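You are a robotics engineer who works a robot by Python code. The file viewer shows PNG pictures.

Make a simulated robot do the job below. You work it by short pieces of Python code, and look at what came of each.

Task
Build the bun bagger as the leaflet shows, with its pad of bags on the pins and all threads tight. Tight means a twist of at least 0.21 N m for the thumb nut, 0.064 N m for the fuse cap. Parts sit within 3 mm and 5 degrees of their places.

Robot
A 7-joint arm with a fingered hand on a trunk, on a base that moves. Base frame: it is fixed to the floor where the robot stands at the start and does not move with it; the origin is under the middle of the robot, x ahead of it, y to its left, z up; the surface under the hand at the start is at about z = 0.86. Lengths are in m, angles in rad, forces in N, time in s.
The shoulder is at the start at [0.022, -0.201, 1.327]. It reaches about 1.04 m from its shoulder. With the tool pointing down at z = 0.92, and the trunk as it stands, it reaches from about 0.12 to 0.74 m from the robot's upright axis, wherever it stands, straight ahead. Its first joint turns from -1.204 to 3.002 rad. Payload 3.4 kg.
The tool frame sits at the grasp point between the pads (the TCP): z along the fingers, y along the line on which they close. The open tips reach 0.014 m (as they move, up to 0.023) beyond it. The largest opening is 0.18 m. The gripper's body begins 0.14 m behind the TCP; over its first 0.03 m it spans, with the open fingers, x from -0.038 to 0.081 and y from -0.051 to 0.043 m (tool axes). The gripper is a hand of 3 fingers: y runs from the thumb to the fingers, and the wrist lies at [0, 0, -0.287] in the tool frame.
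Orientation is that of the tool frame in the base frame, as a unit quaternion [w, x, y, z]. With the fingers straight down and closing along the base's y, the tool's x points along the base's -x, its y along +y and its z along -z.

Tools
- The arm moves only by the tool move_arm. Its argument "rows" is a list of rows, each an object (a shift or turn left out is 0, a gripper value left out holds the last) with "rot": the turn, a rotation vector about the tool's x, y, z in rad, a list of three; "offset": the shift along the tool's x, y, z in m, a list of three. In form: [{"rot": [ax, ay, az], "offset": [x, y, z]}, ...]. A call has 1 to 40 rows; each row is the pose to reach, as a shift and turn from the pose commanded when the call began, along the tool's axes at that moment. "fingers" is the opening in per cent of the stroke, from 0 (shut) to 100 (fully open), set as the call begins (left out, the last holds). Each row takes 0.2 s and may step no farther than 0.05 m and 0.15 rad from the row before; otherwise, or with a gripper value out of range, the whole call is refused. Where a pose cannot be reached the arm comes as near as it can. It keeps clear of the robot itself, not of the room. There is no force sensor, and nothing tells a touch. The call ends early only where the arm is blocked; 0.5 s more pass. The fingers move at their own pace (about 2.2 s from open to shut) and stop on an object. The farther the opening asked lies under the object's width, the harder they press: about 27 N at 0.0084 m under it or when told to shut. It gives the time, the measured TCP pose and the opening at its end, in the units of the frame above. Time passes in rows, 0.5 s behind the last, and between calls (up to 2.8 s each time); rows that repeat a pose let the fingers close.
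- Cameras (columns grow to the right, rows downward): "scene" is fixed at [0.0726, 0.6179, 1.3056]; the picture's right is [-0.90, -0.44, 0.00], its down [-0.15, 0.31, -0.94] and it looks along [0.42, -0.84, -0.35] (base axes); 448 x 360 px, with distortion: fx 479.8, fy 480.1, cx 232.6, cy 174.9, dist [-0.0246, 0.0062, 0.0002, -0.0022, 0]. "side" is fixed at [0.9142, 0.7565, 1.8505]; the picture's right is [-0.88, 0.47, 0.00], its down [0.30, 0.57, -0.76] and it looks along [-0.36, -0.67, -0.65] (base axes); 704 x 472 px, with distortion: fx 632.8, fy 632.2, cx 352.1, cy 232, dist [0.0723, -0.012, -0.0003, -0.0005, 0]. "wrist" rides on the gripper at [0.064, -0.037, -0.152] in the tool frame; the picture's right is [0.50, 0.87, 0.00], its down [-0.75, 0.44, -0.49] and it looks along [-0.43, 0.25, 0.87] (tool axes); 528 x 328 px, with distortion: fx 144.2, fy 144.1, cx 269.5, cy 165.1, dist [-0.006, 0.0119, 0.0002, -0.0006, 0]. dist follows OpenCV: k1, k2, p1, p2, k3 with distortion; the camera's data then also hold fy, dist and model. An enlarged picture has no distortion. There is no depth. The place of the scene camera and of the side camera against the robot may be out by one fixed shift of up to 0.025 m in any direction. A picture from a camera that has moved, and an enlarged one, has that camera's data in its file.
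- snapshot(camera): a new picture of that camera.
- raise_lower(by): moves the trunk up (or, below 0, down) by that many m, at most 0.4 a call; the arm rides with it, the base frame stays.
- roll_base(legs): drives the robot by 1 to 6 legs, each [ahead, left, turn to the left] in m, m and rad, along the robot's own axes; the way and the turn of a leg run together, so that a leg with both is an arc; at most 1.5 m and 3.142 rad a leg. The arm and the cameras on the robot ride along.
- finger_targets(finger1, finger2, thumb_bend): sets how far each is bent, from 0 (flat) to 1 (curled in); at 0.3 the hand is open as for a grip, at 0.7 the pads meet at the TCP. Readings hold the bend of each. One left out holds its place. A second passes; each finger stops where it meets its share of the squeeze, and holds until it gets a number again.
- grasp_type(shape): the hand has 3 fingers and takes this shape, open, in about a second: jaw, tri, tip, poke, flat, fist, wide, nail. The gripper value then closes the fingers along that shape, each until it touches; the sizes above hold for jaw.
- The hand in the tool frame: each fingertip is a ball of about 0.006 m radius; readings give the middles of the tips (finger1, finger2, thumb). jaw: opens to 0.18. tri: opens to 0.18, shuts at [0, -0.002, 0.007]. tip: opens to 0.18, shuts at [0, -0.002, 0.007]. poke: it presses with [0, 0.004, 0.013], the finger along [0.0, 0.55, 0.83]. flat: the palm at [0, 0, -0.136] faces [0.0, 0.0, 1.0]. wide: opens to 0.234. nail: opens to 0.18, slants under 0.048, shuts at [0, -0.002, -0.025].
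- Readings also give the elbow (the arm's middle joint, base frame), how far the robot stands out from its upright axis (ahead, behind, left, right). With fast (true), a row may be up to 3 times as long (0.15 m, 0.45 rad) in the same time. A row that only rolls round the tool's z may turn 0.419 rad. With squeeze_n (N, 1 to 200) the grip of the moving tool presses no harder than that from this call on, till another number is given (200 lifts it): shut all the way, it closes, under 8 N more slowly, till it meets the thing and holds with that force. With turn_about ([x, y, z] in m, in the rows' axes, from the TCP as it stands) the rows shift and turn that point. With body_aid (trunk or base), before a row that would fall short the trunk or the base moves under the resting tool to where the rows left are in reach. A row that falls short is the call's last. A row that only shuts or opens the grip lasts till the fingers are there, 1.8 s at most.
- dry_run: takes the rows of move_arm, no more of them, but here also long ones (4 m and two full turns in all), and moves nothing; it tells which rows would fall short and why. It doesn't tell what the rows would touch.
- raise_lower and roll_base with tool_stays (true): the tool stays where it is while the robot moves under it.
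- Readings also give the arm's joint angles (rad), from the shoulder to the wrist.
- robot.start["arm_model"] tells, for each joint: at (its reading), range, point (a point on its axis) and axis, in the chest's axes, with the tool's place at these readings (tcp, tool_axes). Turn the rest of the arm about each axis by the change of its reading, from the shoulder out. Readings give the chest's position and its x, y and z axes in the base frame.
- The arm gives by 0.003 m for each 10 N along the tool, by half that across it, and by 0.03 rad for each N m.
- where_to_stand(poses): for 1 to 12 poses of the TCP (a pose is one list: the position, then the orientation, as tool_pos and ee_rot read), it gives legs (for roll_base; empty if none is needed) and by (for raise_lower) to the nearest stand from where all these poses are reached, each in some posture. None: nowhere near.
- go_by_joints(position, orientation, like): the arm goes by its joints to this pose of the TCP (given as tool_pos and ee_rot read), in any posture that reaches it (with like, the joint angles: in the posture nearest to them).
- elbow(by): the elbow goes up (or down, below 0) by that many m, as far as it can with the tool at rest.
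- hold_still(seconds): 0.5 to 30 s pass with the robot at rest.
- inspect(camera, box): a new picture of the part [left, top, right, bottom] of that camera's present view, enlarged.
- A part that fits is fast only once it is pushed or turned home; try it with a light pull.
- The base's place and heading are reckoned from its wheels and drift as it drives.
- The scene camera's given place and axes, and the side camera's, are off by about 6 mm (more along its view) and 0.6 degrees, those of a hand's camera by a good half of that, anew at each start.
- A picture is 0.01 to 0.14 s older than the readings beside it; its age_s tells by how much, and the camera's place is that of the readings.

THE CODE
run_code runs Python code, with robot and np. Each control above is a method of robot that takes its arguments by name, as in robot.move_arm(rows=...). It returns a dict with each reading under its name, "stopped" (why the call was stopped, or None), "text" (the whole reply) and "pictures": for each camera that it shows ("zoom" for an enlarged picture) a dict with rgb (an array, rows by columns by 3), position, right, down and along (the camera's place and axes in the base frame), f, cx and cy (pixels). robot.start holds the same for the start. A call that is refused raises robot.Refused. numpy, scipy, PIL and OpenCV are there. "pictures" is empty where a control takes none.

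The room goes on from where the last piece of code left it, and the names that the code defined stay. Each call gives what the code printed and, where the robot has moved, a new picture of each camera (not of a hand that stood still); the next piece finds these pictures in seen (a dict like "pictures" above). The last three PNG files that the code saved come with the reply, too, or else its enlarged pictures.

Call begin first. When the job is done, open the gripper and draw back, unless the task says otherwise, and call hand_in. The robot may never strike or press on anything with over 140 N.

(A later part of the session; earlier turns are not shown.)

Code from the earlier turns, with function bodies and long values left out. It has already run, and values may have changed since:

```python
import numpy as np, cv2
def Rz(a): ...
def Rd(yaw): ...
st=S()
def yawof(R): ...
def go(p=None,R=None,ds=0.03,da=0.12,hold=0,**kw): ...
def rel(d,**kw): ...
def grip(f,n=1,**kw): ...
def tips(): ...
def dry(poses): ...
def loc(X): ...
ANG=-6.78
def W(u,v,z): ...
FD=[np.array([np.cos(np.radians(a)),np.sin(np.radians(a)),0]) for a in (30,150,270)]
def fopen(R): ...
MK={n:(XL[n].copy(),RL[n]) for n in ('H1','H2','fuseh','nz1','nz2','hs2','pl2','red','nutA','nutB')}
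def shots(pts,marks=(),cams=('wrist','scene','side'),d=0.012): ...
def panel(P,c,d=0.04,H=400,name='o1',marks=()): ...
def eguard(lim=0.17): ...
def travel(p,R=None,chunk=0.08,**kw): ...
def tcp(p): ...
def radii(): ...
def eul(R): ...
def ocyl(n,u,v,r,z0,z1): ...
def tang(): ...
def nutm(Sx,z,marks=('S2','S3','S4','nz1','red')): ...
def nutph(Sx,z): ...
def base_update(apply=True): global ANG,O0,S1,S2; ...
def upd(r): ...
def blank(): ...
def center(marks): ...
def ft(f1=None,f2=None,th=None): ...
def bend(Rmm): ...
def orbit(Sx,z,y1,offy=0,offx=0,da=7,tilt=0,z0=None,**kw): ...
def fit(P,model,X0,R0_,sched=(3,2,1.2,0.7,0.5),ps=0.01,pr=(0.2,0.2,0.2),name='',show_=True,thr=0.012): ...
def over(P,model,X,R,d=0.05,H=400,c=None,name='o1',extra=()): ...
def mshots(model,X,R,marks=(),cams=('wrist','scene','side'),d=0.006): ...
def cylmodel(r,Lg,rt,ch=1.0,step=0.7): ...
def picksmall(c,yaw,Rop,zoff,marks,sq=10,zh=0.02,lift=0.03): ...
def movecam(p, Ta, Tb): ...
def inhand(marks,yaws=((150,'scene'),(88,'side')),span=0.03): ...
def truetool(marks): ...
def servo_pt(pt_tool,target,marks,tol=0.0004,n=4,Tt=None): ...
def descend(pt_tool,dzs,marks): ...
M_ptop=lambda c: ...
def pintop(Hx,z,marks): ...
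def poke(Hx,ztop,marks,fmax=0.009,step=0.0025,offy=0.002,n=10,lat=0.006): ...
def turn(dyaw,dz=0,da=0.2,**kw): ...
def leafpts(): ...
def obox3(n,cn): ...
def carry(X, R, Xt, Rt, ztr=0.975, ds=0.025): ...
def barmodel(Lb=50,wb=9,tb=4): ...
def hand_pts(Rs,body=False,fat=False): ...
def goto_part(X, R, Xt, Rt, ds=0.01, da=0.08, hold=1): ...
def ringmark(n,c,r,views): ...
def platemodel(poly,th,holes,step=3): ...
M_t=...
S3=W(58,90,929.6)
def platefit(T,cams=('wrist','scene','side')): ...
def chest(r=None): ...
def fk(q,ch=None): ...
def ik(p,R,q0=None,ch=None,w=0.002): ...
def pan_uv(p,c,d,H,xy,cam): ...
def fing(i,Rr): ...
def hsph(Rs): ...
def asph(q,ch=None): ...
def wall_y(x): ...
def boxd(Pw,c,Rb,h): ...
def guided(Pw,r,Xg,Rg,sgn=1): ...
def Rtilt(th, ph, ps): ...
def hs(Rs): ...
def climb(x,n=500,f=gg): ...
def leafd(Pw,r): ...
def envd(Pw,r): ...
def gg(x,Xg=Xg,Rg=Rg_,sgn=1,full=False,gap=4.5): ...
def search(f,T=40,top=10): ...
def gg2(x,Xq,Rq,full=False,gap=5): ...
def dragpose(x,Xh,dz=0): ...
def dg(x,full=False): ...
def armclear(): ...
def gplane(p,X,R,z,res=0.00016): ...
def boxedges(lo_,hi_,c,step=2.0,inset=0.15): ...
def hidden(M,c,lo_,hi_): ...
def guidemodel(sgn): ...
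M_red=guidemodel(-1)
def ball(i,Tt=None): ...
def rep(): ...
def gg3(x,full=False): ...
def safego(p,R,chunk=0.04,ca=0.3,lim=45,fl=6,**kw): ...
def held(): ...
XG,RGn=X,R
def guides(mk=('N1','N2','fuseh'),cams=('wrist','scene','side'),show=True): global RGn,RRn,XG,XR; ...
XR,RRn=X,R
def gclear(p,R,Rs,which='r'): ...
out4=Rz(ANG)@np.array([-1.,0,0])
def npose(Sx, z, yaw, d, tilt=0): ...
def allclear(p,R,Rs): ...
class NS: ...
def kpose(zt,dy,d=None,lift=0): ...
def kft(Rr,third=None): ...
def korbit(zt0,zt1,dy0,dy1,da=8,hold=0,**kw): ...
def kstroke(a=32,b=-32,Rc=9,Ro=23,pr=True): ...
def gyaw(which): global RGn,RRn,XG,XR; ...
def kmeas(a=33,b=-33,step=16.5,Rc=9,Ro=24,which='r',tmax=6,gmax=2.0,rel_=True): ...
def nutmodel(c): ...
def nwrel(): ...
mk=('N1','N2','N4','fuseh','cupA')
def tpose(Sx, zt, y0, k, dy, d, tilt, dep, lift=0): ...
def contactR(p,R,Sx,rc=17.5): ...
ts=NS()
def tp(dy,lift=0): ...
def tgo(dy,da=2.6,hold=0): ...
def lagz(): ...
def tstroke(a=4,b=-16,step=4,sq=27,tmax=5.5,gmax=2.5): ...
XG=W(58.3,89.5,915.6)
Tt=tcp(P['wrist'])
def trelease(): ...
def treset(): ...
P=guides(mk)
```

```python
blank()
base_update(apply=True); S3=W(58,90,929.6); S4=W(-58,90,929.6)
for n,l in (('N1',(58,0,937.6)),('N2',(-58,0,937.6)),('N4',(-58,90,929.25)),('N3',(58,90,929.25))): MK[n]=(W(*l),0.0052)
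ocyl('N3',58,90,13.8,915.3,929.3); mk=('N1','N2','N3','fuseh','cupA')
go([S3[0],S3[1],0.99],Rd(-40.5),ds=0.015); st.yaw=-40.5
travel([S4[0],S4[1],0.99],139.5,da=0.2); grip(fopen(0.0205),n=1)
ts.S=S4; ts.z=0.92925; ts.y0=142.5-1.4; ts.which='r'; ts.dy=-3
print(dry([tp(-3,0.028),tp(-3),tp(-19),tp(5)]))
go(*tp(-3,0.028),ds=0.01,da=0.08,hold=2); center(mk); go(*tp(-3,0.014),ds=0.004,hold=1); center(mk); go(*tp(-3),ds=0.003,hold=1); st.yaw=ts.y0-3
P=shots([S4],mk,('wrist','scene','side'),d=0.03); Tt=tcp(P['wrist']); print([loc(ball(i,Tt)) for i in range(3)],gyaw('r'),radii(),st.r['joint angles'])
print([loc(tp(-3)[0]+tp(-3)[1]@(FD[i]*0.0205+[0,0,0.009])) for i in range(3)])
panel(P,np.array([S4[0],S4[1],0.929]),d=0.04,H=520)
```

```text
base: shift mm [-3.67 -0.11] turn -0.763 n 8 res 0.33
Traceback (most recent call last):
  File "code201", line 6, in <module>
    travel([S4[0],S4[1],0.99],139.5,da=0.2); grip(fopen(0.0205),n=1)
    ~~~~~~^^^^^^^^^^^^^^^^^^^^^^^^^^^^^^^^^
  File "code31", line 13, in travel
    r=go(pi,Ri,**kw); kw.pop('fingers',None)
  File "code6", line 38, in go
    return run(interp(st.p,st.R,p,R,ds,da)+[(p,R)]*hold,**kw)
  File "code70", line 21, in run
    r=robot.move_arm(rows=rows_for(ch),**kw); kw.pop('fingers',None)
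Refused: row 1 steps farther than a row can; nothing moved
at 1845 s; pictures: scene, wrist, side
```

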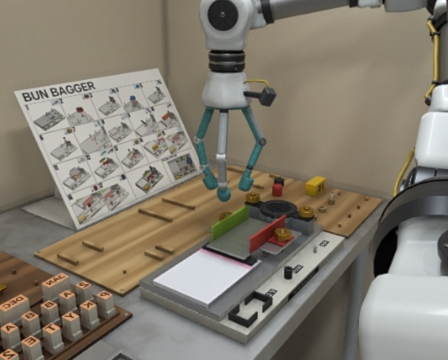

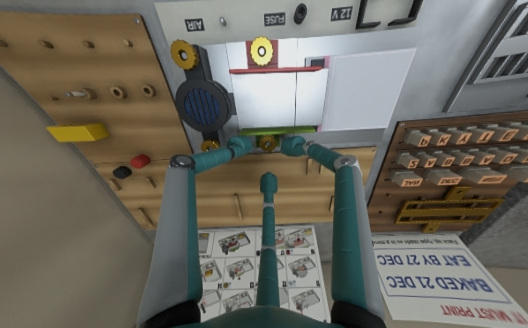

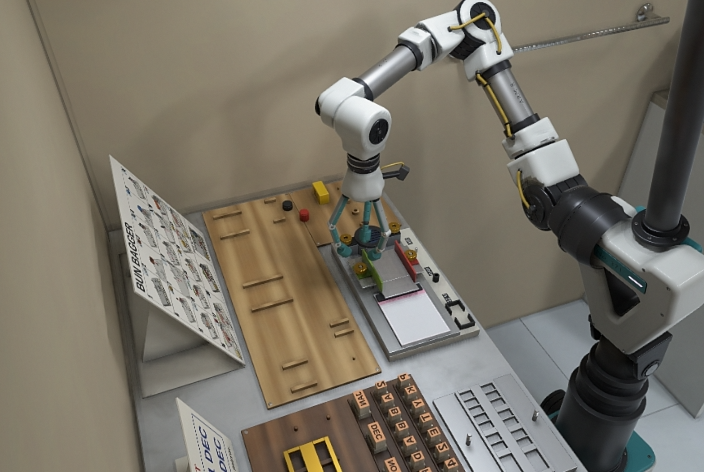

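```python
blank()
st.yaw=-40.5; print(yawof(st.R),loc(MK['fuseh'][0]))
travel([S4[0],S4[1],0.99],139.5); grip(fopen(0.0205),n=1)
ts.S=S4; ts.z=0.92925; ts.y0=142.5-1.4; ts.which='r'; ts.dy=-3
print(dry([tp(-3,0.028),tp(-3),tp(-19),tp(5)]))
go(*tp(-3,0.028),ds=0.01,da=0.08,hold=2); center(mk); go(*tp(-3,0.014),ds=0.004,hold=1); center(mk); go(*tp(-3),ds=0.003,hold=1); st.yaw=ts.y0-3
P=shots([S4],mk,('wrist','scene','side'),d=0.03); Tt=tcp(P['wrist']); print([loc(ball(i,Tt)) for i in range(3)],gyaw('r'),radii(),st.r['joint angles'])
print([loc(tp(-3)[0]+tp(-3)[1]@(FD[i]*0.0205+[0,0,0.009])) for i in range(3)])
panel(P,np.array([S4[0],S4[1],0.929]),d=0.04,H=520)
```

```text
-40.5 [-98.  140.  895.8]
every row is in reach
fingertips at the last pose, as now bent (base frame): [[0.348, -0.098, 0.928], [0.32, -0.08, 0.921], [0.35, -0.064, 0.927]]
tcp err [-2.6 -0.3  0.2]
tcp err [ 0.8  0.6 -0.2]
wfix [-0.7  0.2  0.7 -0.8  0.  -0.6] {'N1': 0.09, 'N3': 0.11, 'fuseh': 0.04, 'cupA': 0.03}
[array([-51.1,  71.4, 926.3]), array([-79.3,  90.8, 919.5]), array([-48.3, 107.7, 925.4])] -1.6100000000000136 (array([20.6, 20. , 21.3]), array([6.7, 6.8, 7.2])) [1.105, 1.778, -0.391, 2.417, -1.29, 1.677, -0.103]
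[array([-50.9,  71.7, 925.5]), array([-79.5,  91.6, 919.1]), array([-48.2, 107.1, 925.5])]
at 1859 s; pictures: scene, wrist, side, o1.png
```

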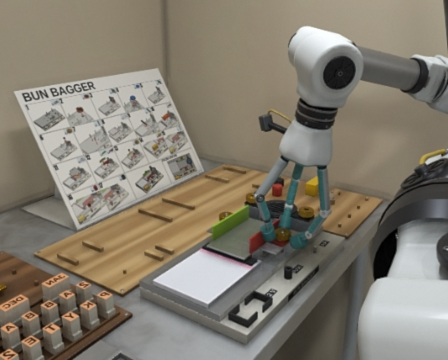

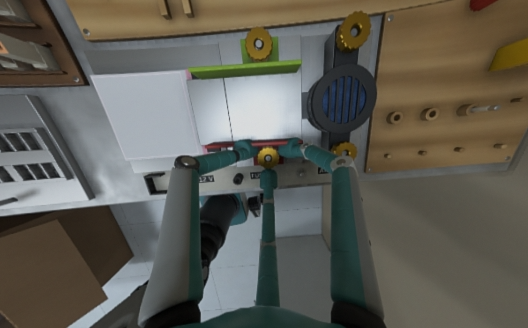

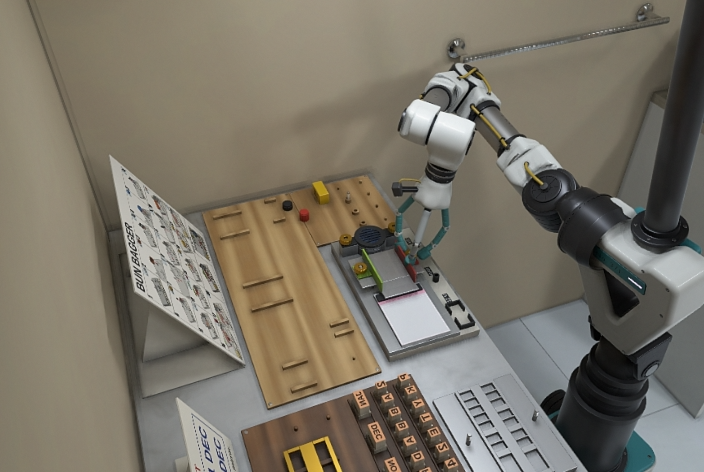

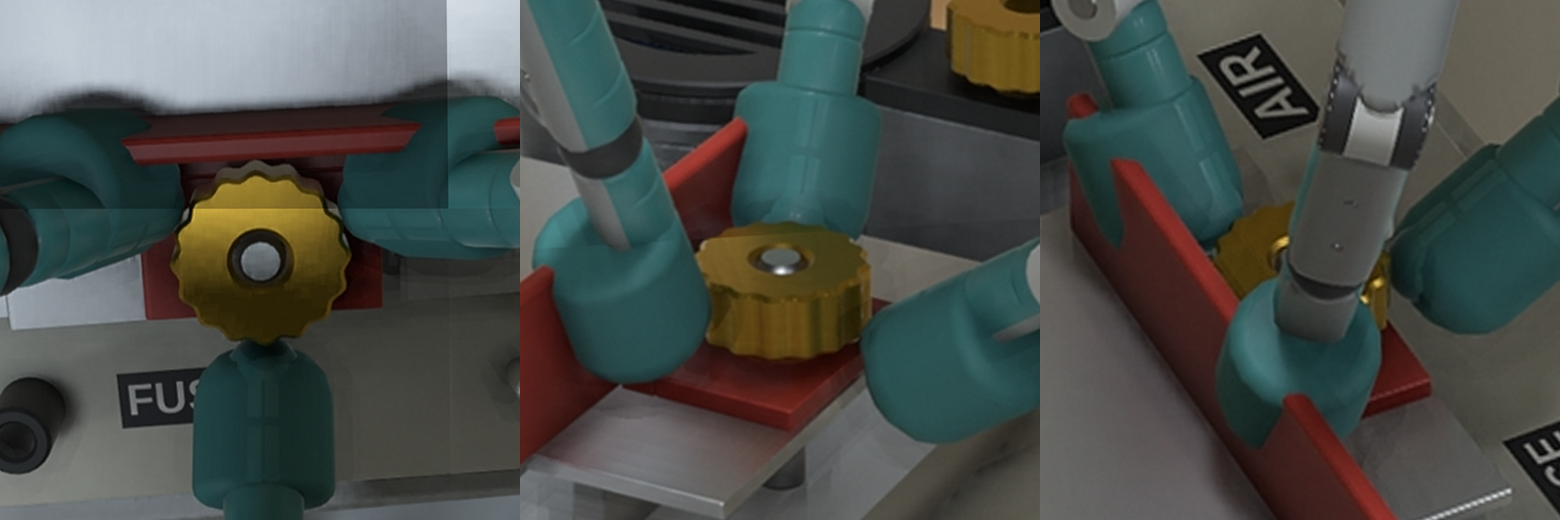

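```python
blank()
ts.tilt=10; ts.dep=0.0036; go(*tp(-3),hold=1); tgo(1)
for dy in (-2,-5,-8): tgo(dy); print('free',dy,lagz())
for i in range(2):
    treset(); p0=nutph(ts.S,ts.z); print('start',radii()[0],tang(),'phase %.1f'%p0)
    tot=tstroke(4,-16,sq=24,gmax=3); trelease(); adv=(p0-nutph(ts.S,ts.z)+2)%22.5-2; print('ADVANCE %.1f'%adv)
    if adv<2: break
```

```text
free -2 [0.32, 0.27]
free -5 [0.37, 0.32]
free -8 [0.79, 0.71]
tcp err [-1.9  0.9  0.2]
start [22.  20.  21.3] [ 0.6 -0.4  0.2] phase 13.8
  closed [16.6 16.9 17.1] [ 3.1  0.6 -0.5] lag [-0.12, -0.08] [0.24, 0.28] nut 0.1 guide -1.51 [ 0.6 -1.8 -0.4]
  dy 0 lag [0.52, 0.62] nut -0.1 total 0.0 guide -1.58 [16.6 17.4 17.1] [ 3.1 -0.5 -0.5] [ 0.5 -1.9 -0.5]
  dy -4 lag [0.6, 0.67] nut 0.4 total 0.4 guide -1.58 [16.6 17.1 16.9] [ 2.3 -2.7 -0.4] [-0.3 -2.3 -1.3]
  dy -8 lag [1.04, 1.06] nut 0.4 total 0.9 guide -1.64 [17.4 15.8 16.9] [ 1.8 -2.8  0.2] [-0.6 -1.9 -0.3]
  dy -12 lag [0.71, 0.81] nut 0.7 total 1.6 guide -1.60 [14.2 13.2 16.9] [14.  -0.3  0.2] [-3.7  0.8 -1. ]
  open: lag [0.71, 0.81] -> [0.91, 0.9] [26.8 25.5 20.7] [14.8 -0.1 -0.2] guide -1.75 phase 13.0
ADVANCE 0.8
at 1875 s; pictures: scene, wrist, side
```

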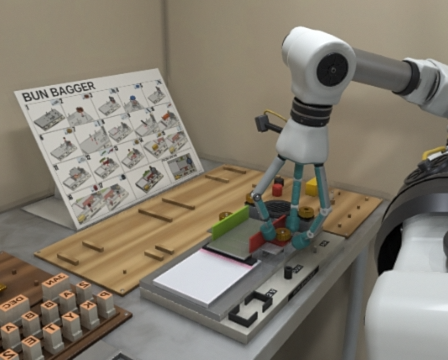

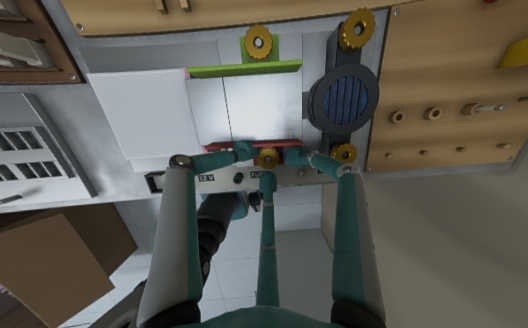

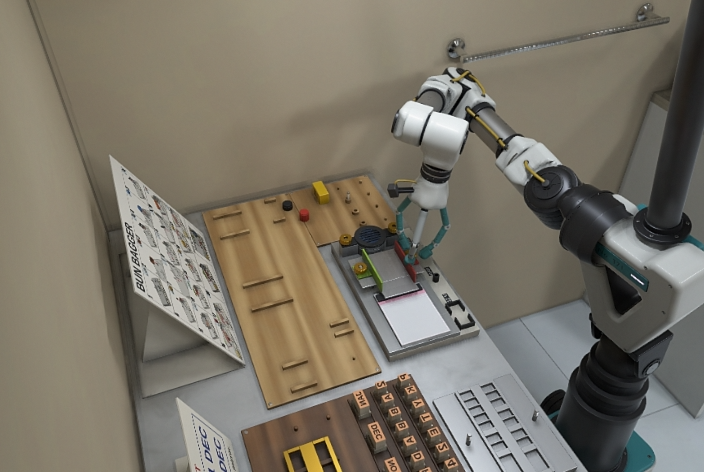

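```python
blank()
ts.d=1.0; ts.dep=0.0042; ts.tilt=10
for i in range(3):
    treset(); p0=nutph(ts.S,ts.z); print('start',radii()[0],tang(),'phase %.1f'%p0,np.round((st.mp-st.p)*1000,1))
    tot=tstroke(0,-15,step=3,sq=22,gmax=3,tmax=6); trelease(); adv=(p0-nutph(ts.S,ts.z)+4)%22.5-4; print('ADVANCE %.1f'%adv)
```

```text
tcp err [-1.9 -0.6 -1.2]
start [23.9 24.9 24.5] [-1.1  0.2 -0.5] phase 12.9 [-3.5 -2.1  0.2]
  closed [16.8 19.9 14.9] [4.5 0.3 0.4] lag [0.55, 0.46] [0.41, 0.47] nut -0.5 guide -1.81 [ 1.6 -1.1  1. ]
  dy -3 lag [0.47, 0.41] nut 0.2 total -0.3 guide -1.98 [16.9 18.3 14.9] [2.6 0.1 0.4] [ 1.2 -0.9  1. ]
  dy -6 lag [0.95, 0.93] nut 0.2 total -0.1 guide -1.92 [17.6 18.4 14.9] [ 2.6 -0.6  0.4] [ 1.1 -0.4  0.8]
  dy -9 lag [1.23, 1.21] nut 0.2 total 0.1 guide -2.07 [19.2 16.8 14.9] [ 2.6 -1.4  0.4] [-0.7  1.3  0.6]
  dy -12 lag [1.66, 1.67] nut 1.1 total 1.2 guide -2.15 [18.8 16.3 14.9] [ 1.5 -2.   0.4] [-0.3  1.8  0.9]
  dy -15 lag [1.91, 1.88] nut 4.2 total 5.4 guide -3.60 [18.6 16.5 14.1] [ 2.5 -0.7  0. ] [0.2 1.9 0.9]
  open: lag [1.91, 1.88] -> [1.37, 1.37] [21.3 23.6 16.2] [ 3.9 -2.5  0.1] guide -3.87 phase 7.4
ADVANCE 5.4
tcp err [-1.3  0.8  2. ]
start [21.6 27.  22.4] [ 0.9 -0.5  0.5] phase 7.4 [-2.4 -1.7 -1.1]
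  closed [15.3 21.2 16.4] [5.4 1.1 0.1] lag [0.18, 0.14] [0.39, 0.39] nut 0.1 guide -3.42 [ 2.2 -1.8 -0.9]
  dy -3 lag [0.46, 0.53] nut 0.1 total 0.2 guide -3.51 [15.9 19.8 14.9] [ 4.  -0.2  0.3] [ 0.8 -2.6 -0.6]
  open: lag [0.46, 0.53] -> [0.44, 0.54] [29.1 25.1 21.7] [ 5.3 -0.7  0.9] guide -3.88 phase 7.5
ADVANCE -0.1
tcp err [-3.  -0.1 -0.5]
start [21.6 26.1 24.1] [1.8 0.5 0.3] phase 7.6 [-0.7  0.6  0.6]
  closed [17.3 21.5 14.3] [ 7.1  0.8 -0.2] lag [0.94, 0.85] [0.5, 0.62] nut -0.1 guide -3.62 [ 5.2 -1.5 -1. ]
  dy -3 lag [0.83, 0.78] nut -0.1 total -0.1 guide -3.68 [16.6 21.  12.6] [ 5.9 -0.8  0.3] [1.8 0.  0.3]
  open: lag [0.83, 0.78] -> [0.59, 0.56] [27.4 23.8 17.9] [ 7.8 -0.5  0.7] guide -3.97 phase 7.6
ADVANCE 0.0
at 1906 s; pictures: scene, wrist, side
```

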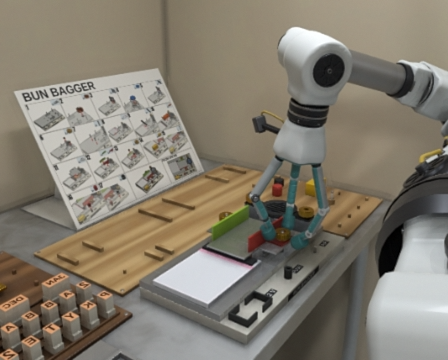

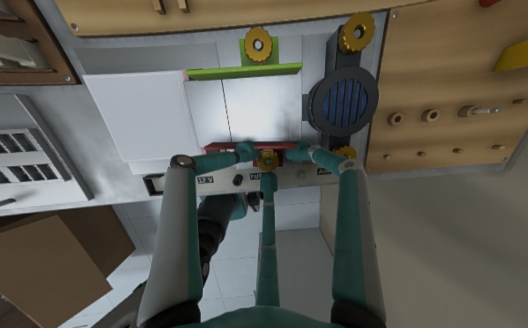

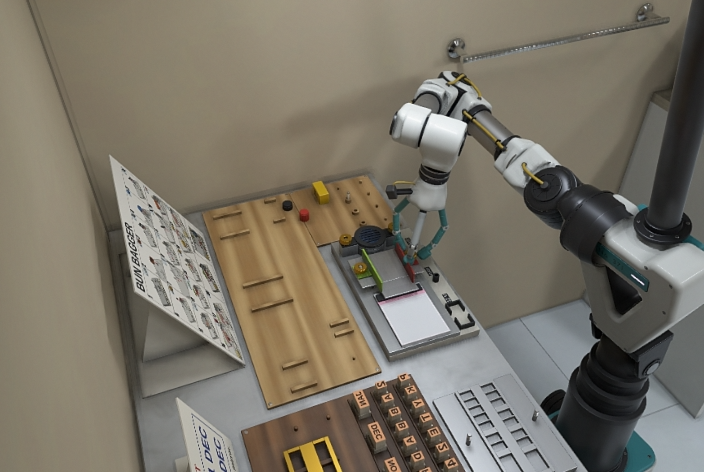

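```python
blank()
ft(bend(20.5),bend(23),bend(20.5)); go(st.p+np.array([0,0,0.05])+out4*0.004,ds=0.005,hold=1); go([st.p[0],st.p[1],0.99],Rd(139.5),ds=0.012); st.yaw=139.5
eguard(); turn(82.5-139.5,da=0.2); ft(0.0,0.0,bend(12)); ft(0.0,0.0,bend(12)); rel([0,0,0],hold=2); print(radii(),tang())
base_update(apply=False); z,Pn=nutm(S4,0.9292); P=guides(mk); Tt=tcp(P['wrist']); print(np.round((Tt[0]-st.p)*1000,1)); st.p=Tt[0].copy(); st.log=[]
fit(P,M_t,W(0.5,89.8,911.5),Rz(ANG),sched=(2,1.2,0.7,0.5),name='plate')
print('phases N3,N4',nutph(S3,0.9293),nutph(S4,0.9292))
```

```text
(array([139.9, 138.4,  13.2]), array([-15.7, -14.9,   6.1])) [-0.2  0.5 -0.7]
base: shift mm [-3.55 -0.13] turn -0.759 n 8 res 0.37
  nut top [('side', np.float64(0.92938), 0.71)]
wfix [-0.5  1.4  1.   0.1  0.3 -0.4] {'N1': 0.09, 'N2': 0.01, 'N3': 0.14, 'fuseh': 0.07}
green loc [ 57.5  89.5 915.3] rot [ 0.15 -0.37 -0.69] {'wrist': '150/273', 'scene': '50/193', 'side': '107/296'}
red loc [-58.4  90.1 915.1] rot [ -0.03   0.51 176.66] {'wrist': '93/281', 'scene': '81/295', 'side': '90/266'}
[ 8.5  0.2 -0.2]
plate loc [ -0.5  89.  911.4] rot [-0.48  0.09 -0.12] {'wrist': '75/228', 'scene': '119/318', 'side': '137/318'}
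phases N3,N4 16.5759216387745 8.285979748453377
at 1919 s; pictures: scene, wrist, side, o1.png
```

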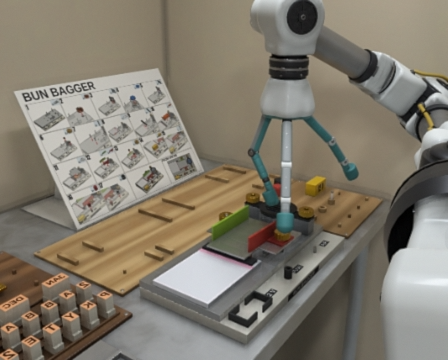

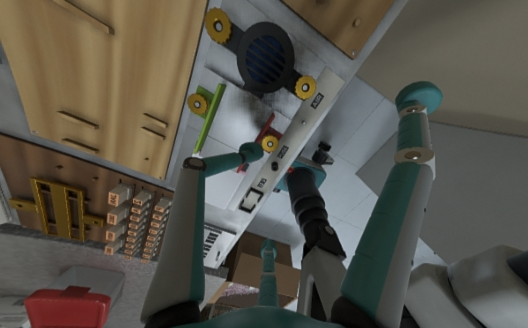

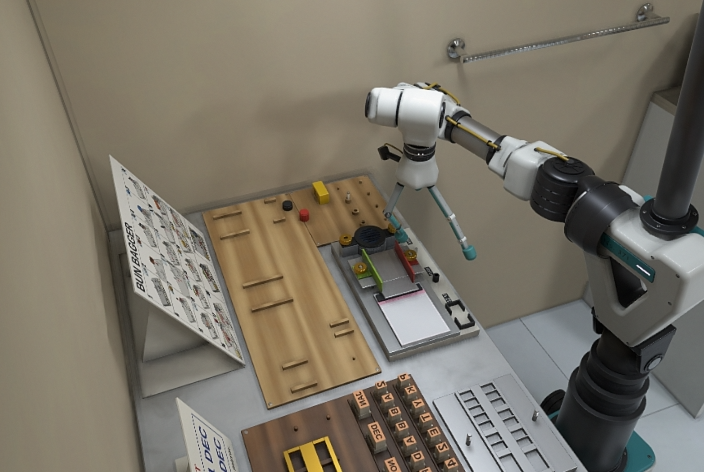

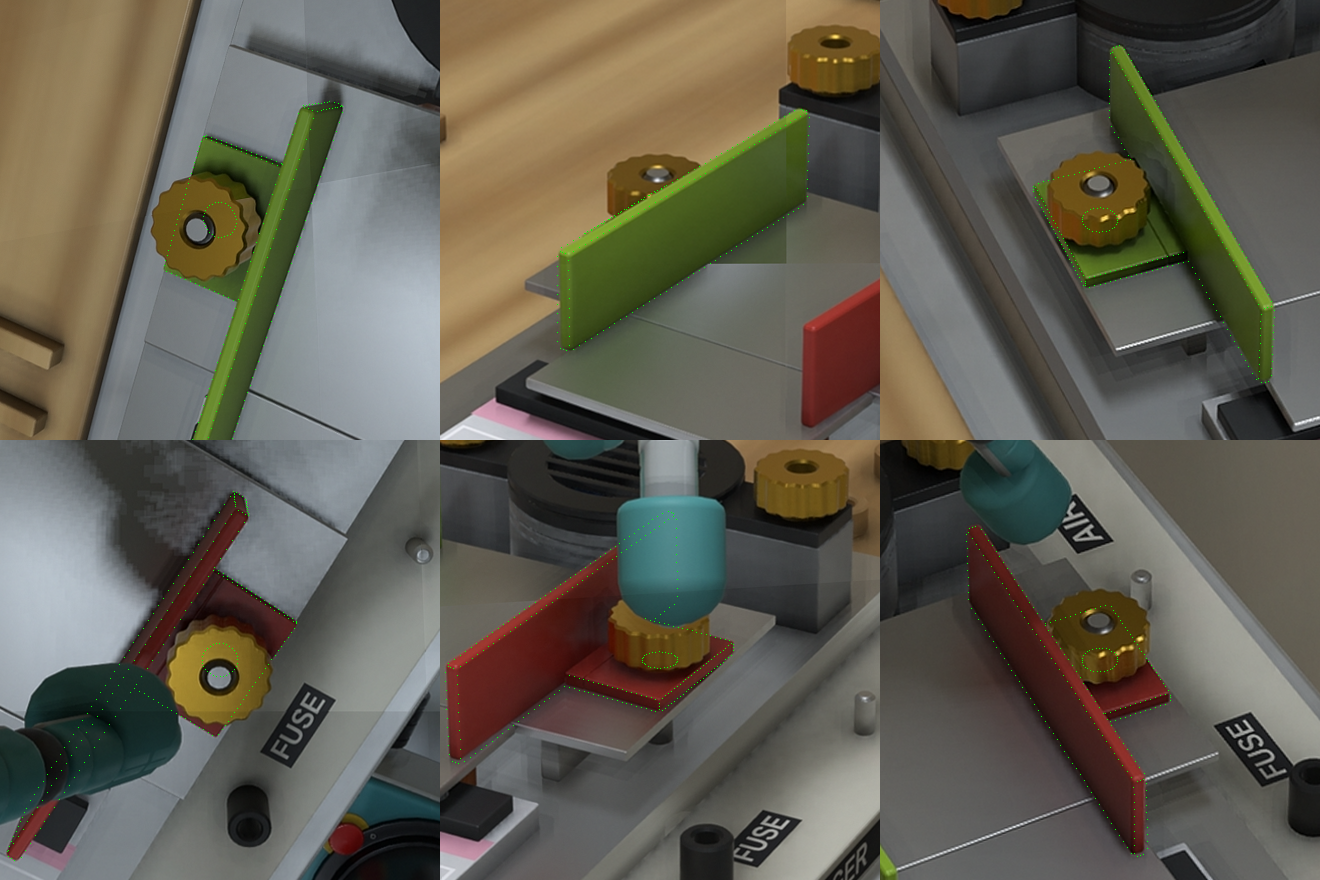

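```python
import inspect as _ins
print(st.p, st.yaw, radii(), tang())
```

```text
[ 0.345  -0.0777  0.9898] 82.5 (array([139.9, 138.4,  13.2]), array([-15.7, -14.9,   6.1])) [-0.2  0.5 -0.7]
at 1919 s; pictures: none, as the robot has not moved
```

```python
blank()
mk=('N1','N2','N3','fuseh','cupA')
P=guides(mk)
print(loc(XG),eul(RGn),loc(XR),eul(RRn))
```

```text
wfix [-0.4  1.4  1.   0.1  0.3 -0.4] {'N1': 0.09, 'N2': 0.01, 'N3': 0.15, 'fuseh': 0.07}
green loc [ 57.5  89.5 915.2] rot [ 0.16 -0.38 -0.7 ] {'wrist': '149/273', 'scene': '45/193', 'side': '114/296'}
red loc [-58.4  90.  915.1] rot [  0.1    0.58 176.61] {'wrist': '84/281', 'scene': '78/295', 'side': '104/266'}
[ 57.5  89.5 915.2] [ 0.16 -0.38 -0.7 ] [-58.4  90.  915.1] [  0.1    0.58 176.61]
at 1919 s; pictures: o1.png
```

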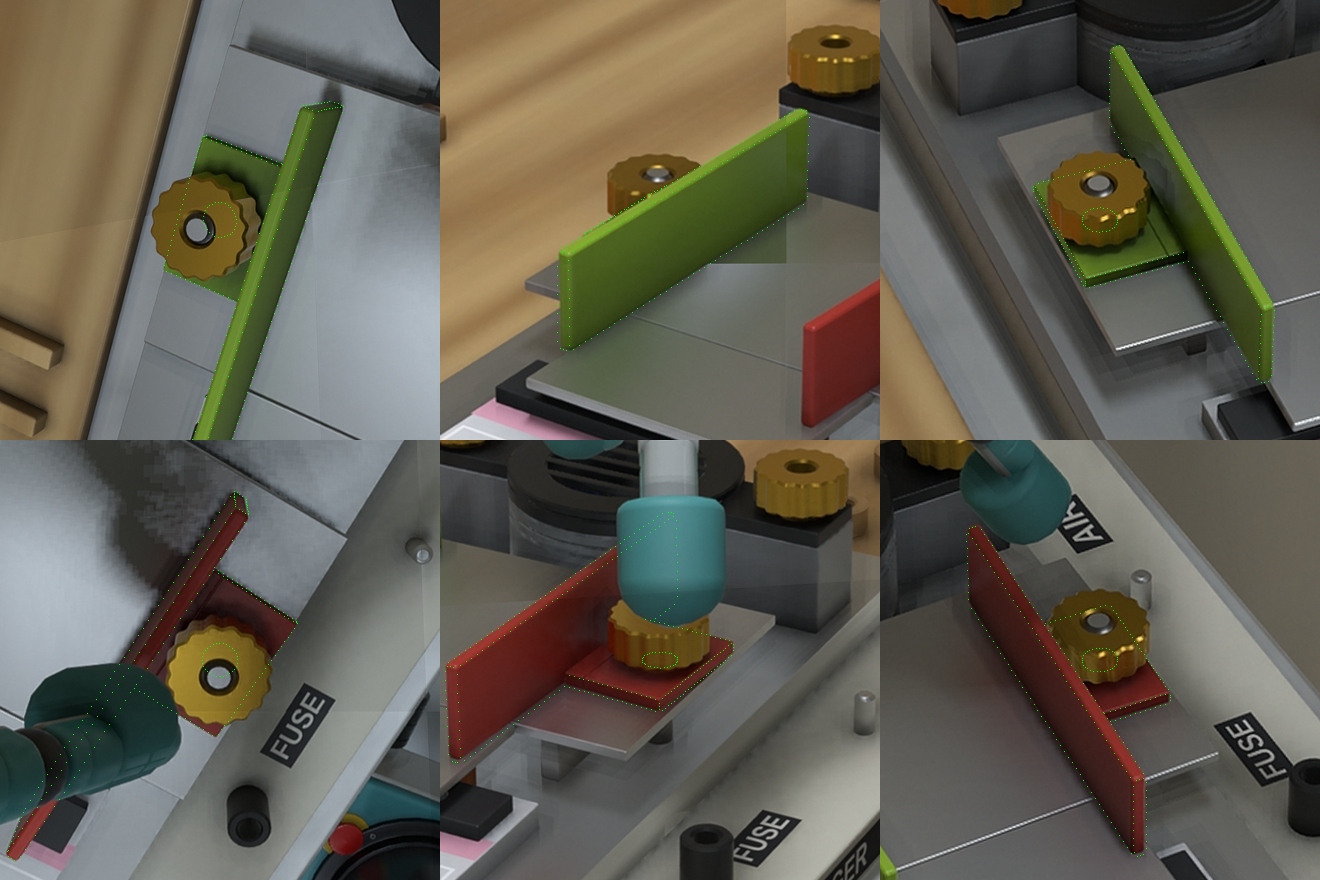

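```python
blank()
print('phase before',nutph(S4,0.9292))
Tb=tips()[2]+[0,0,0.002]
def pfor(B): return np.array(B)-st.R@Tb
print(st.R.round(3))
R_=Rd(82.5)
B=W(-21,152,925); p=np.array(B)-R_@Tb
print(p,allclear(p,R_,[139,139,13]),gclear(p,R_,[139,139,13]))
travel([p[0],p[1],0.99],82.5); go([p[0],p[1],0.965],ds=0.012,hold=2); center(mk); go([p[0],p[1],0.96],hold=1)
Tt=truetool(mk); print(loc(ball(2,Tt)),np.round((Tt[0]-st.p)*1000,1),armclear())
```

```text
phase before 8.258958195258336
[[-0.131 -0.991  0.   ]
 [-0.991  0.131 -0.   ]
 [-0.    -0.    -1.   ]]
[ 0.3744 -0.0212  0.9331] [(5.4, 'tongue', 2), (8.3, 'rwall', 2)] [56.1, 102.6, 4.9]
tcp err [ 0.3 -1.3 -1.4]
[-20.9 152.3 951.3] [ 0.1  0.4 -0.6] {'fore': 178, 'elbow': 98, 'leaf': 345, 'wall': 346, 'table': 72}
at 1922 s; pictures: scene, wrist, side
```

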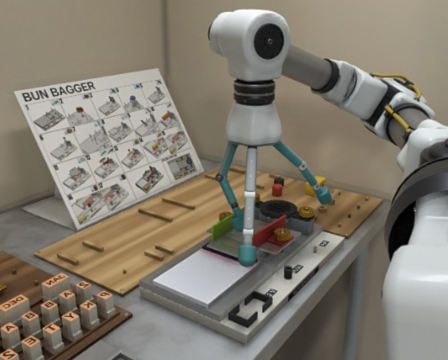

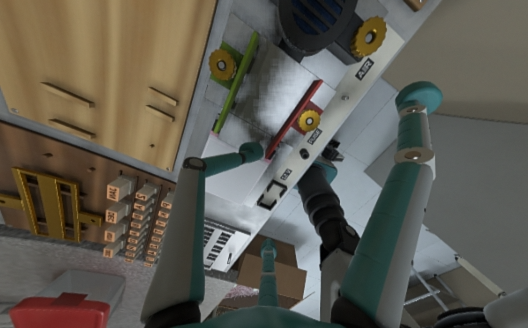

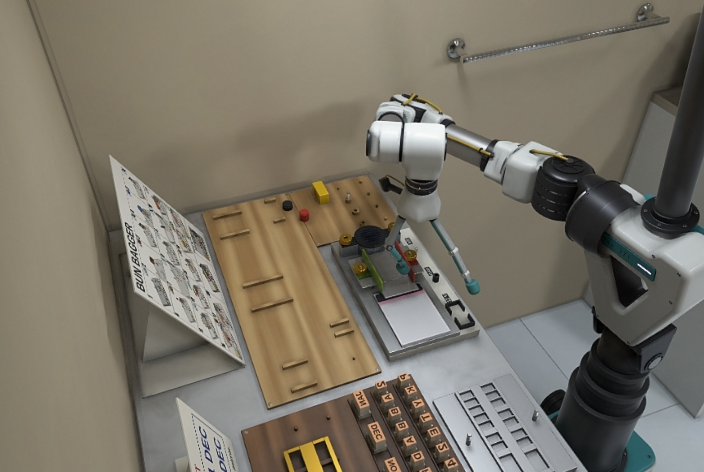

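```python
blank()
go(p,ds=0.008,hold=1); Tt=truetool(mk); print(loc(ball(2,Tt)),np.round((Tt[0]-st.p)*1000,1),radii(),'g %.2f'%gyaw('r'))
U=(W(1,0,0)-W(0,0,0))*1000
rel(-U*0.004,ds=0.002,hold=1)
for i in range(12):
    Tt=truetool(mk); g=gyaw('r'); b=loc(ball(2,Tt)); cb=loc(st.p+st.R@Tb)
    print(i,'cmd u %.1f'%cb[0],'ball',b,np.round((Tt[0]-st.p)*1000,1),radii()[0][2],'g %.2f'%g,loc(XR))
    if g>-0.5 or (b[0]-cb[0])>4.5: break
    rel(-U*0.0009,ds=0.001,hold=1)
```

```text
[-21.  152.1 925.8] [-0.1  0.2  0.8] (array([139.9, 138.4,  13.2]), array([-15.7, -14.9,   6.1])) g -4.09
0 cmd u -25.0 ball [-25.1 151.9 925.3] [-0.2 -0.   0.3] 13.2 g -3.92 [-58.3  89.7 915. ]
1 cmd u -25.9 ball [-25.8 152.  925.8] [0.1 0.1 0.7] 13.2 g -3.46 [-58.1  89.5 914.8]
2 cmd u -26.8 ball [-26.7 152.  925.8] [0.  0.  0.7] 13.2 g -3.81 [-58.3  89.7 915. ]
3 cmd u -27.7 ball [-26.7 151.3 924.2] [ 0.4 -0.   0.3] 13.8 g -3.48 [-58.1  89.5 914.9]
4 cmd u -28.6 ball [-28.  150.7 924.1] [ 1.  -0.2  0.1] 12.7 g -3.55 [-58.   89.5 915. ]
5 cmd u -29.5 ball [-27.7 152.  924.1] [ 0.7 -0.   0.3] 14.2 g -3.06 [-57.6  88.9 914.4]
6 cmd u -30.4 ball [-28.4 152.  922.2] [1.2 0.  0.4] 13.9 g -2.98 [-57.5  88.8 914.3]
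7 cmd u -31.3 ball [-29.4 151.3 923.3] [ 1.   0.2 -0. ] 14.1 g -2.78 [-57.3  88.5 914.1]
8 cmd u -32.2 ball [-27.5 150.8 925.4] [ 0.6 -0.1  0.1] 17.2 g -2.97 [-57.4  88.8 914.3]
at 1931 s; pictures: scene, wrist, side
```

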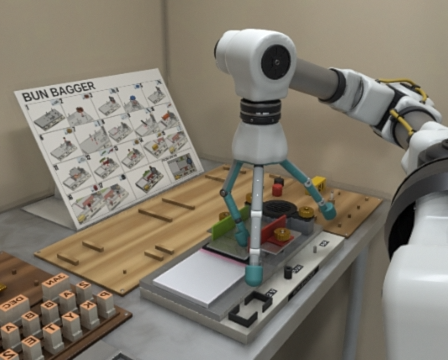

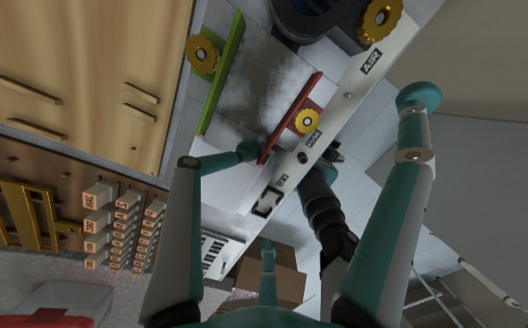

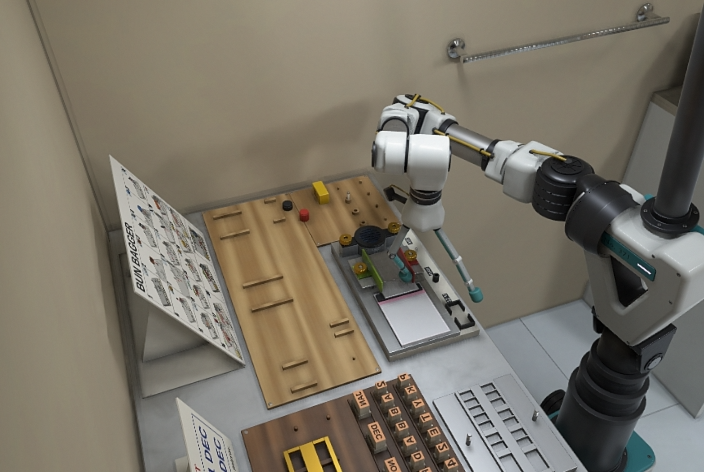

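```python
blank()
rel(U*0.010,ds=0.003,hold=1); print(radii(),tang())
XR=W(-58.4,90.0,915.1)
P=guides(mk); print('phase',nutph(S4,0.9292)); base_update(apply=False)
```

```text
(array([139.9, 138.4,  12.9]), array([-15.7, -14.9,   8.6])) [-0.2  0.5  0.7]
wfix [ 1.1  1.3  1.  -1.7 -0.7 -1.5] {'N2': 0.19, 'N3': 0.09, 'fuseh': 0.18}
green loc [ 57.5  89.4 914.9] rot [ 0.63 -0.23 -0.47] {'wrist': '144/244', 'scene': '64/193', 'side': '110/296'}
red loc [-58.3  90.  915.2] rot [ -0.31  -0.27 176.07] {'wrist': '101/242', 'scene': '76/295', 'side': '82/266'}
phase 8.216552667532994
base: shift mm [-3.56 -0.13] turn -0.761 n 8 res 0.35
at 1932 s; pictures: scene, wrist, side, o1.png
```

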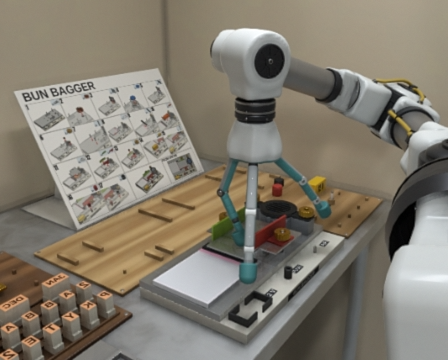

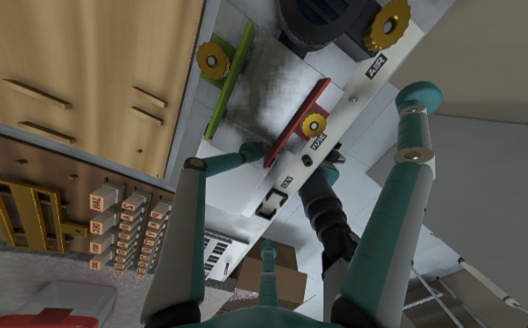

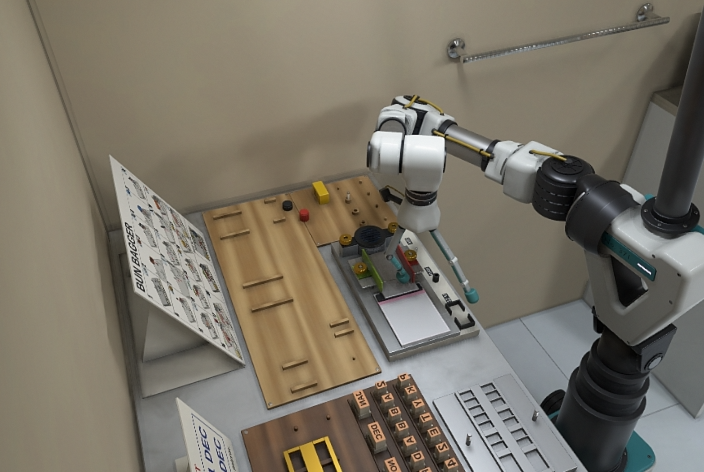

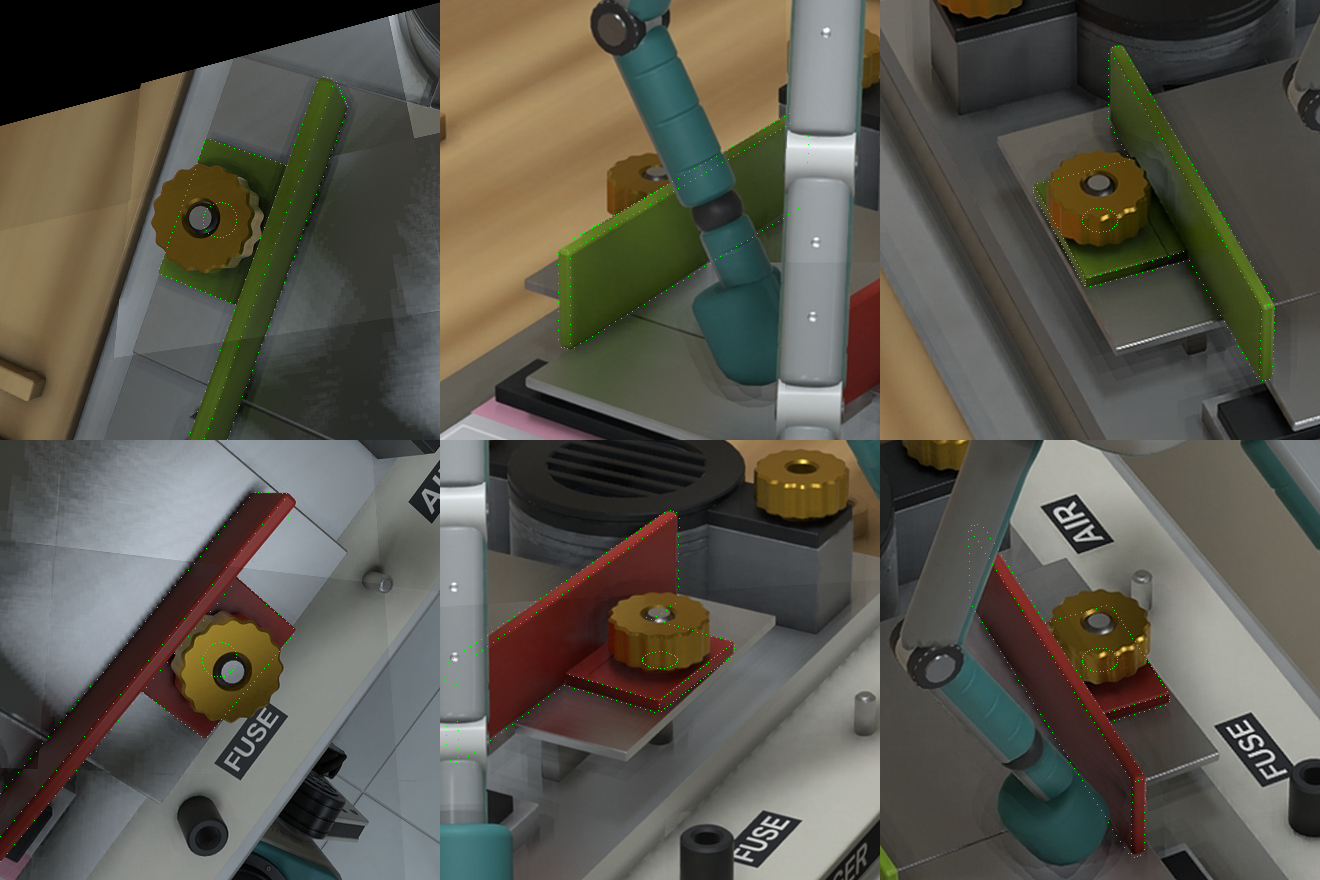

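```python
blank()
go([st.p[0],st.p[1],0.975],ds=0.012); ft(th=bend(16)); ft(th=bend(13)); print(radii(),tang())
R_=Rd(172.5); Tb=tips()[2]+[0,0,0.002]
B=W(-21,153,924.5); p=np.array(B)-R_@Tb
print(p,allclear(p,R_,[139,139,13]),gclear(p,R_,[139,139,13]))
travel([p[0],p[1],0.985],172.5); rel([0,0,0],hold=2); center(mk); go([p[0],p[1],0.985],hold=1)
P=guides(mk); print(armclear())
```

```text
(array([139.9, 138.4,  14.8]), array([-15.7, -14.9,   7.8])) [-0.2  0.5  0.1]
[ 0.3856 -0.0359  0.9343] [(6.6, 'tongue', 2), (8.4, 'rwall', 2)] [111.0, 85.3, 4.1]
tcp err [-0.5  0.1  0.9]
wfix [-0.2 -0.1  1.  -0.9  0.  -1.4] {'N1': 0.07, 'N2': 0.03, 'N3': 0.11, 'fuseh': 0.05, 'cupA': 0.02}
green loc [ 57.4  89.4 915.1] rot [ 0.24  0.04 -0.59] {'wrist': '136/232', 'scene': '48/193', 'side': '90/296'}
red loc [-58.5  89.9 915.2] rot [ -0.23   0.08 176.63] {'wrist': '109/266', 'scene': '110/295', 'side': '92/266'}
{'fore': 175, 'elbow': 100, 'leaf': 269, 'wall': 382, 'table': 98}
at 1940 s; pictures: scene, wrist, side, o1.png
```

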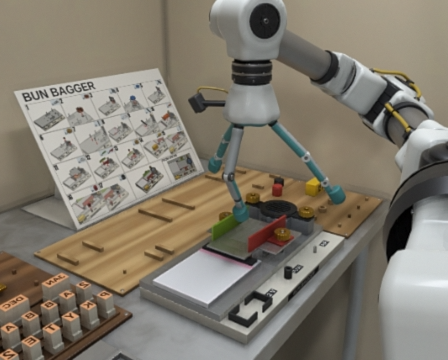

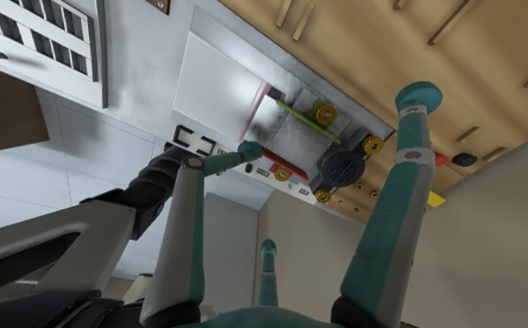

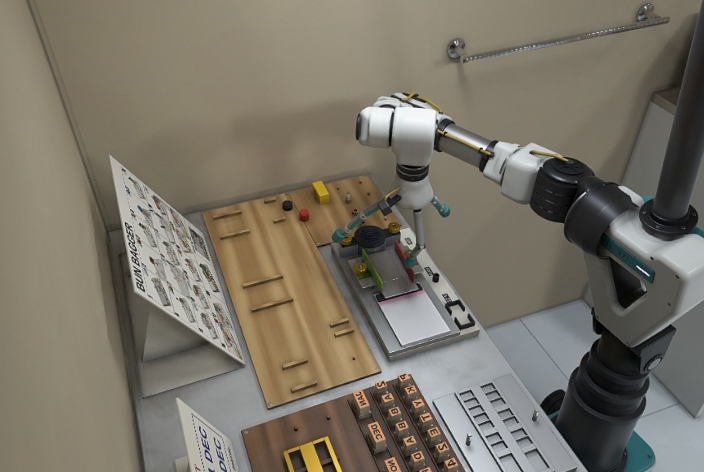

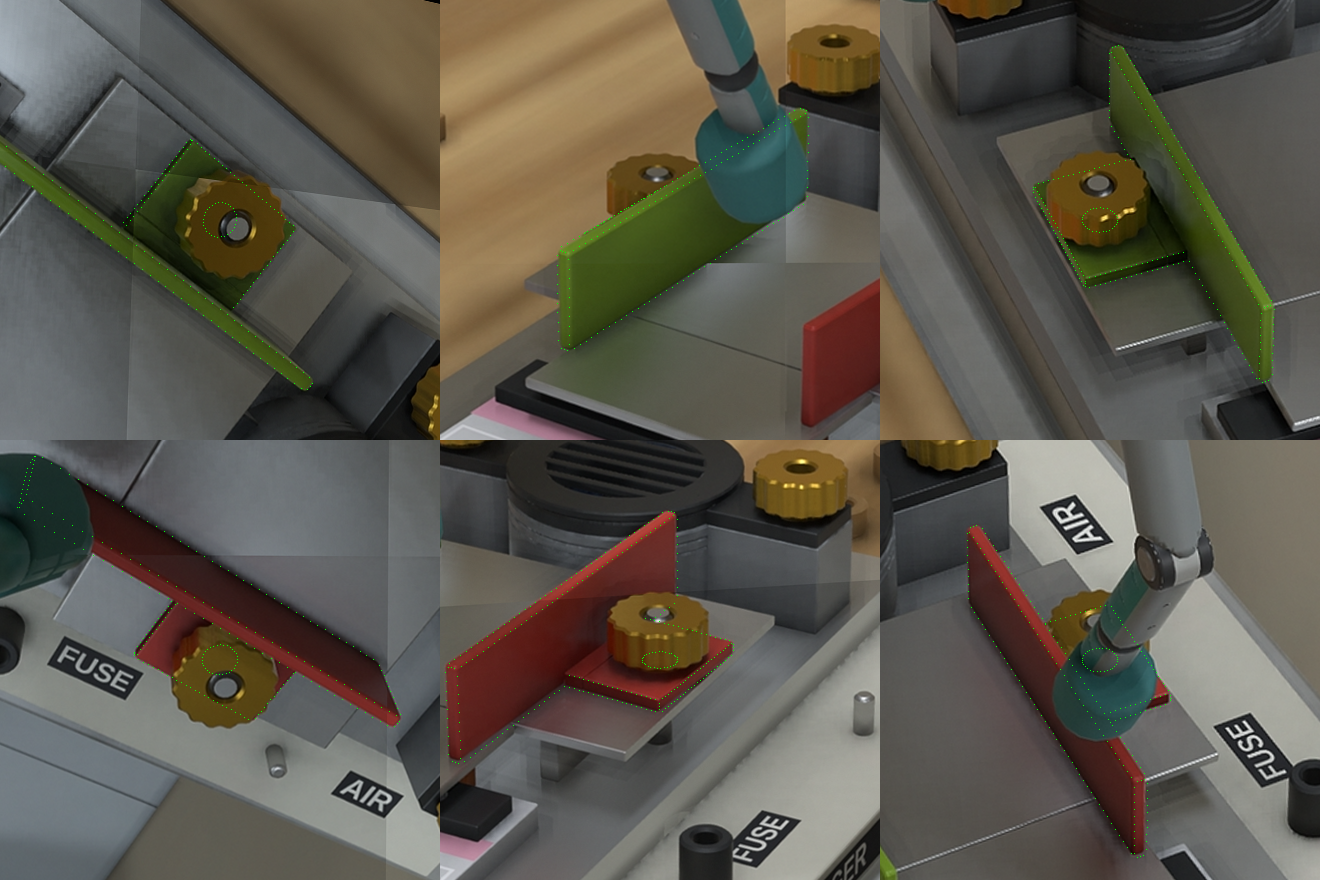

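```python
blank()
XR0=XR.copy(); RR0=RRn.copy()
def ryaw():
    global RRn
    P=mshots(M_red,XR0,RRn,(),('scene','side')); X_,RRn=fit(P,M_red,XR0,RRn,sched=(4,2,1.2,0.7,0.5),ps=0.00003,pr=(0.0005,0.0005,0.2),show_=False); return (eul(RRn)[2]%360)-180
print(ryaw())
go([p[0],p[1],0.96],ds=0.012,hold=1); center(mk); go(p,ds=0.008,hold=1); Tt=truetool(mk); print(loc(ball(2,Tt)),np.round((Tt[0]-st.p)*1000,1),radii(),'g %.2f'%ryaw())
rel(-U*0.004,ds=0.002,hold=1); m0=(st.mp-st.p)@U
for i in range(12):
    Tt=truetool(mk); g=ryaw(); b=loc(ball(2,Tt)); cb=loc(st.p+st.R@Tb); df=((st.mp-st.p)@U-m0)*1000
    print(i,'cmd u %.1f'%cb[0],'ball',b,'defl cam %.1f enc %.1f'%((Tt[0]-st.p)@U*1000,df),radii()[0][2],tang()[2],'g %.2f'%g)
    if g>-0.8 or df>2.2 or abs(tang()[2])>4: break
    rel(-U*0.0009,ds=0.001,hold=1)
base_update(apply=False)
```

```text
-3.4099999999999966
tcp err [-0.2 -0.3 -0.6]
[-20.1 153.1 923.7] [ 0.9  0.1 -0.6] (array([139.9, 138.4,  14.8]), array([-15.7, -14.9,   7.8])) g -3.31
0 cmd u -25.0 ball [-24.  152.7 923.7] defl cam 1.0 enc 0.0 14.8 0.1 g -3.30
1 cmd u -25.9 ball [-24.7 152.9 924.4] defl cam 1.2 enc -1.4 14.8 0.1 g -3.32
2 cmd u -26.8 ball [-25.6 152.9 924.2] defl cam 1.1 enc -1.7 14.8 0.1 g -3.33
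3 cmd u -27.7 ball [-27.4 154.1 925. ] defl cam 0.8 enc -0.7 16.1 -0.4 g -3.23
4 cmd u -28.6 ball [-27.5 153.3 924.4] defl cam 1.2 enc -1.5 14.5 -0.1 g -3.24
5 cmd u -29.5 ball [-27.9 151.6 924.5] defl cam 1.7 enc -1.0 12.4 -0.1 g -3.17
6 cmd u -30.4 ball [-28.2 152.4 924.7] defl cam 2.3 enc 0.3 12.4 -0.1 g -3.15
7 cmd u -31.3 ball [-28.7 152.3 924.3] defl cam 2.9 enc 0.9 14.5 -0.3 g -3.05
8 cmd u -32.2 ball [-29.  153.7 924.4] defl cam 3.5 enc 0.9 16.9 -0.4 g -2.99
9 cmd u -33.1 ball [-29.1 154.1 925.7] defl cam 4.3 enc 2.8 17.9 -0.4 g -2.89
base: shift mm [-3.56 -0.13] turn -0.761 n 8 res 0.34
at 1951 s; pictures: scene, wrist, side
```

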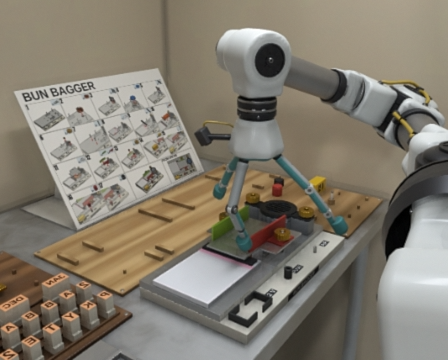

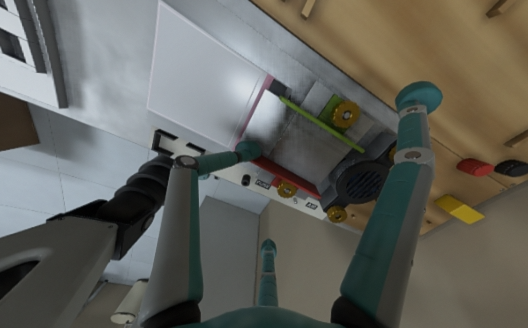

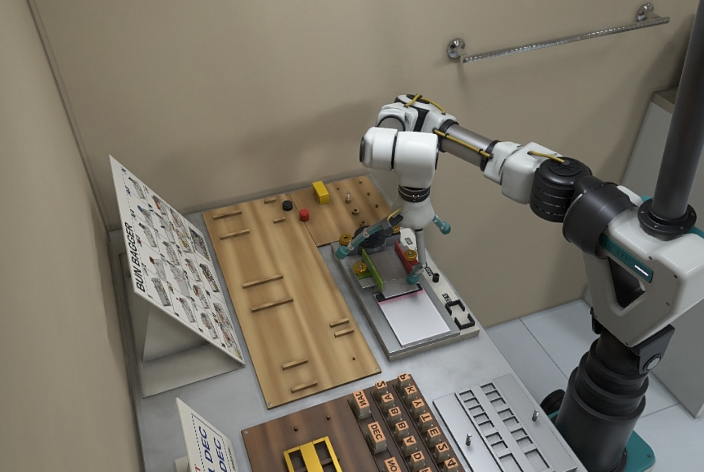

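```python
blank()
rel(U*0.012,ds=0.003,hold=1); print(radii(),tang(),'g %.2f'%ryaw())
go([st.p[0],st.p[1],0.985],ds=0.012,hold=1); print('g %.2f'%ryaw(), 'phase',nutph(S4,0.9292))
print(vars(ts))
```

```text
(array([139.9, 138.4,  14.2]), array([-15.7, -14.9,   6.9])) [-0.2  0.5 -0.4] g -3.09
g -3.17 phase 8.861579563972748
{'S': array([ 0.3427, -0.0788,  0.9296]), 'z': 0.92925, 'y0': 141.1, 'k': 1, 'd': 1.0, 'tilt': 10, 'dep': 0.0042, 'which': 'r', 'dy': -3}
at 1954 s; pictures: scene, wrist, side
```

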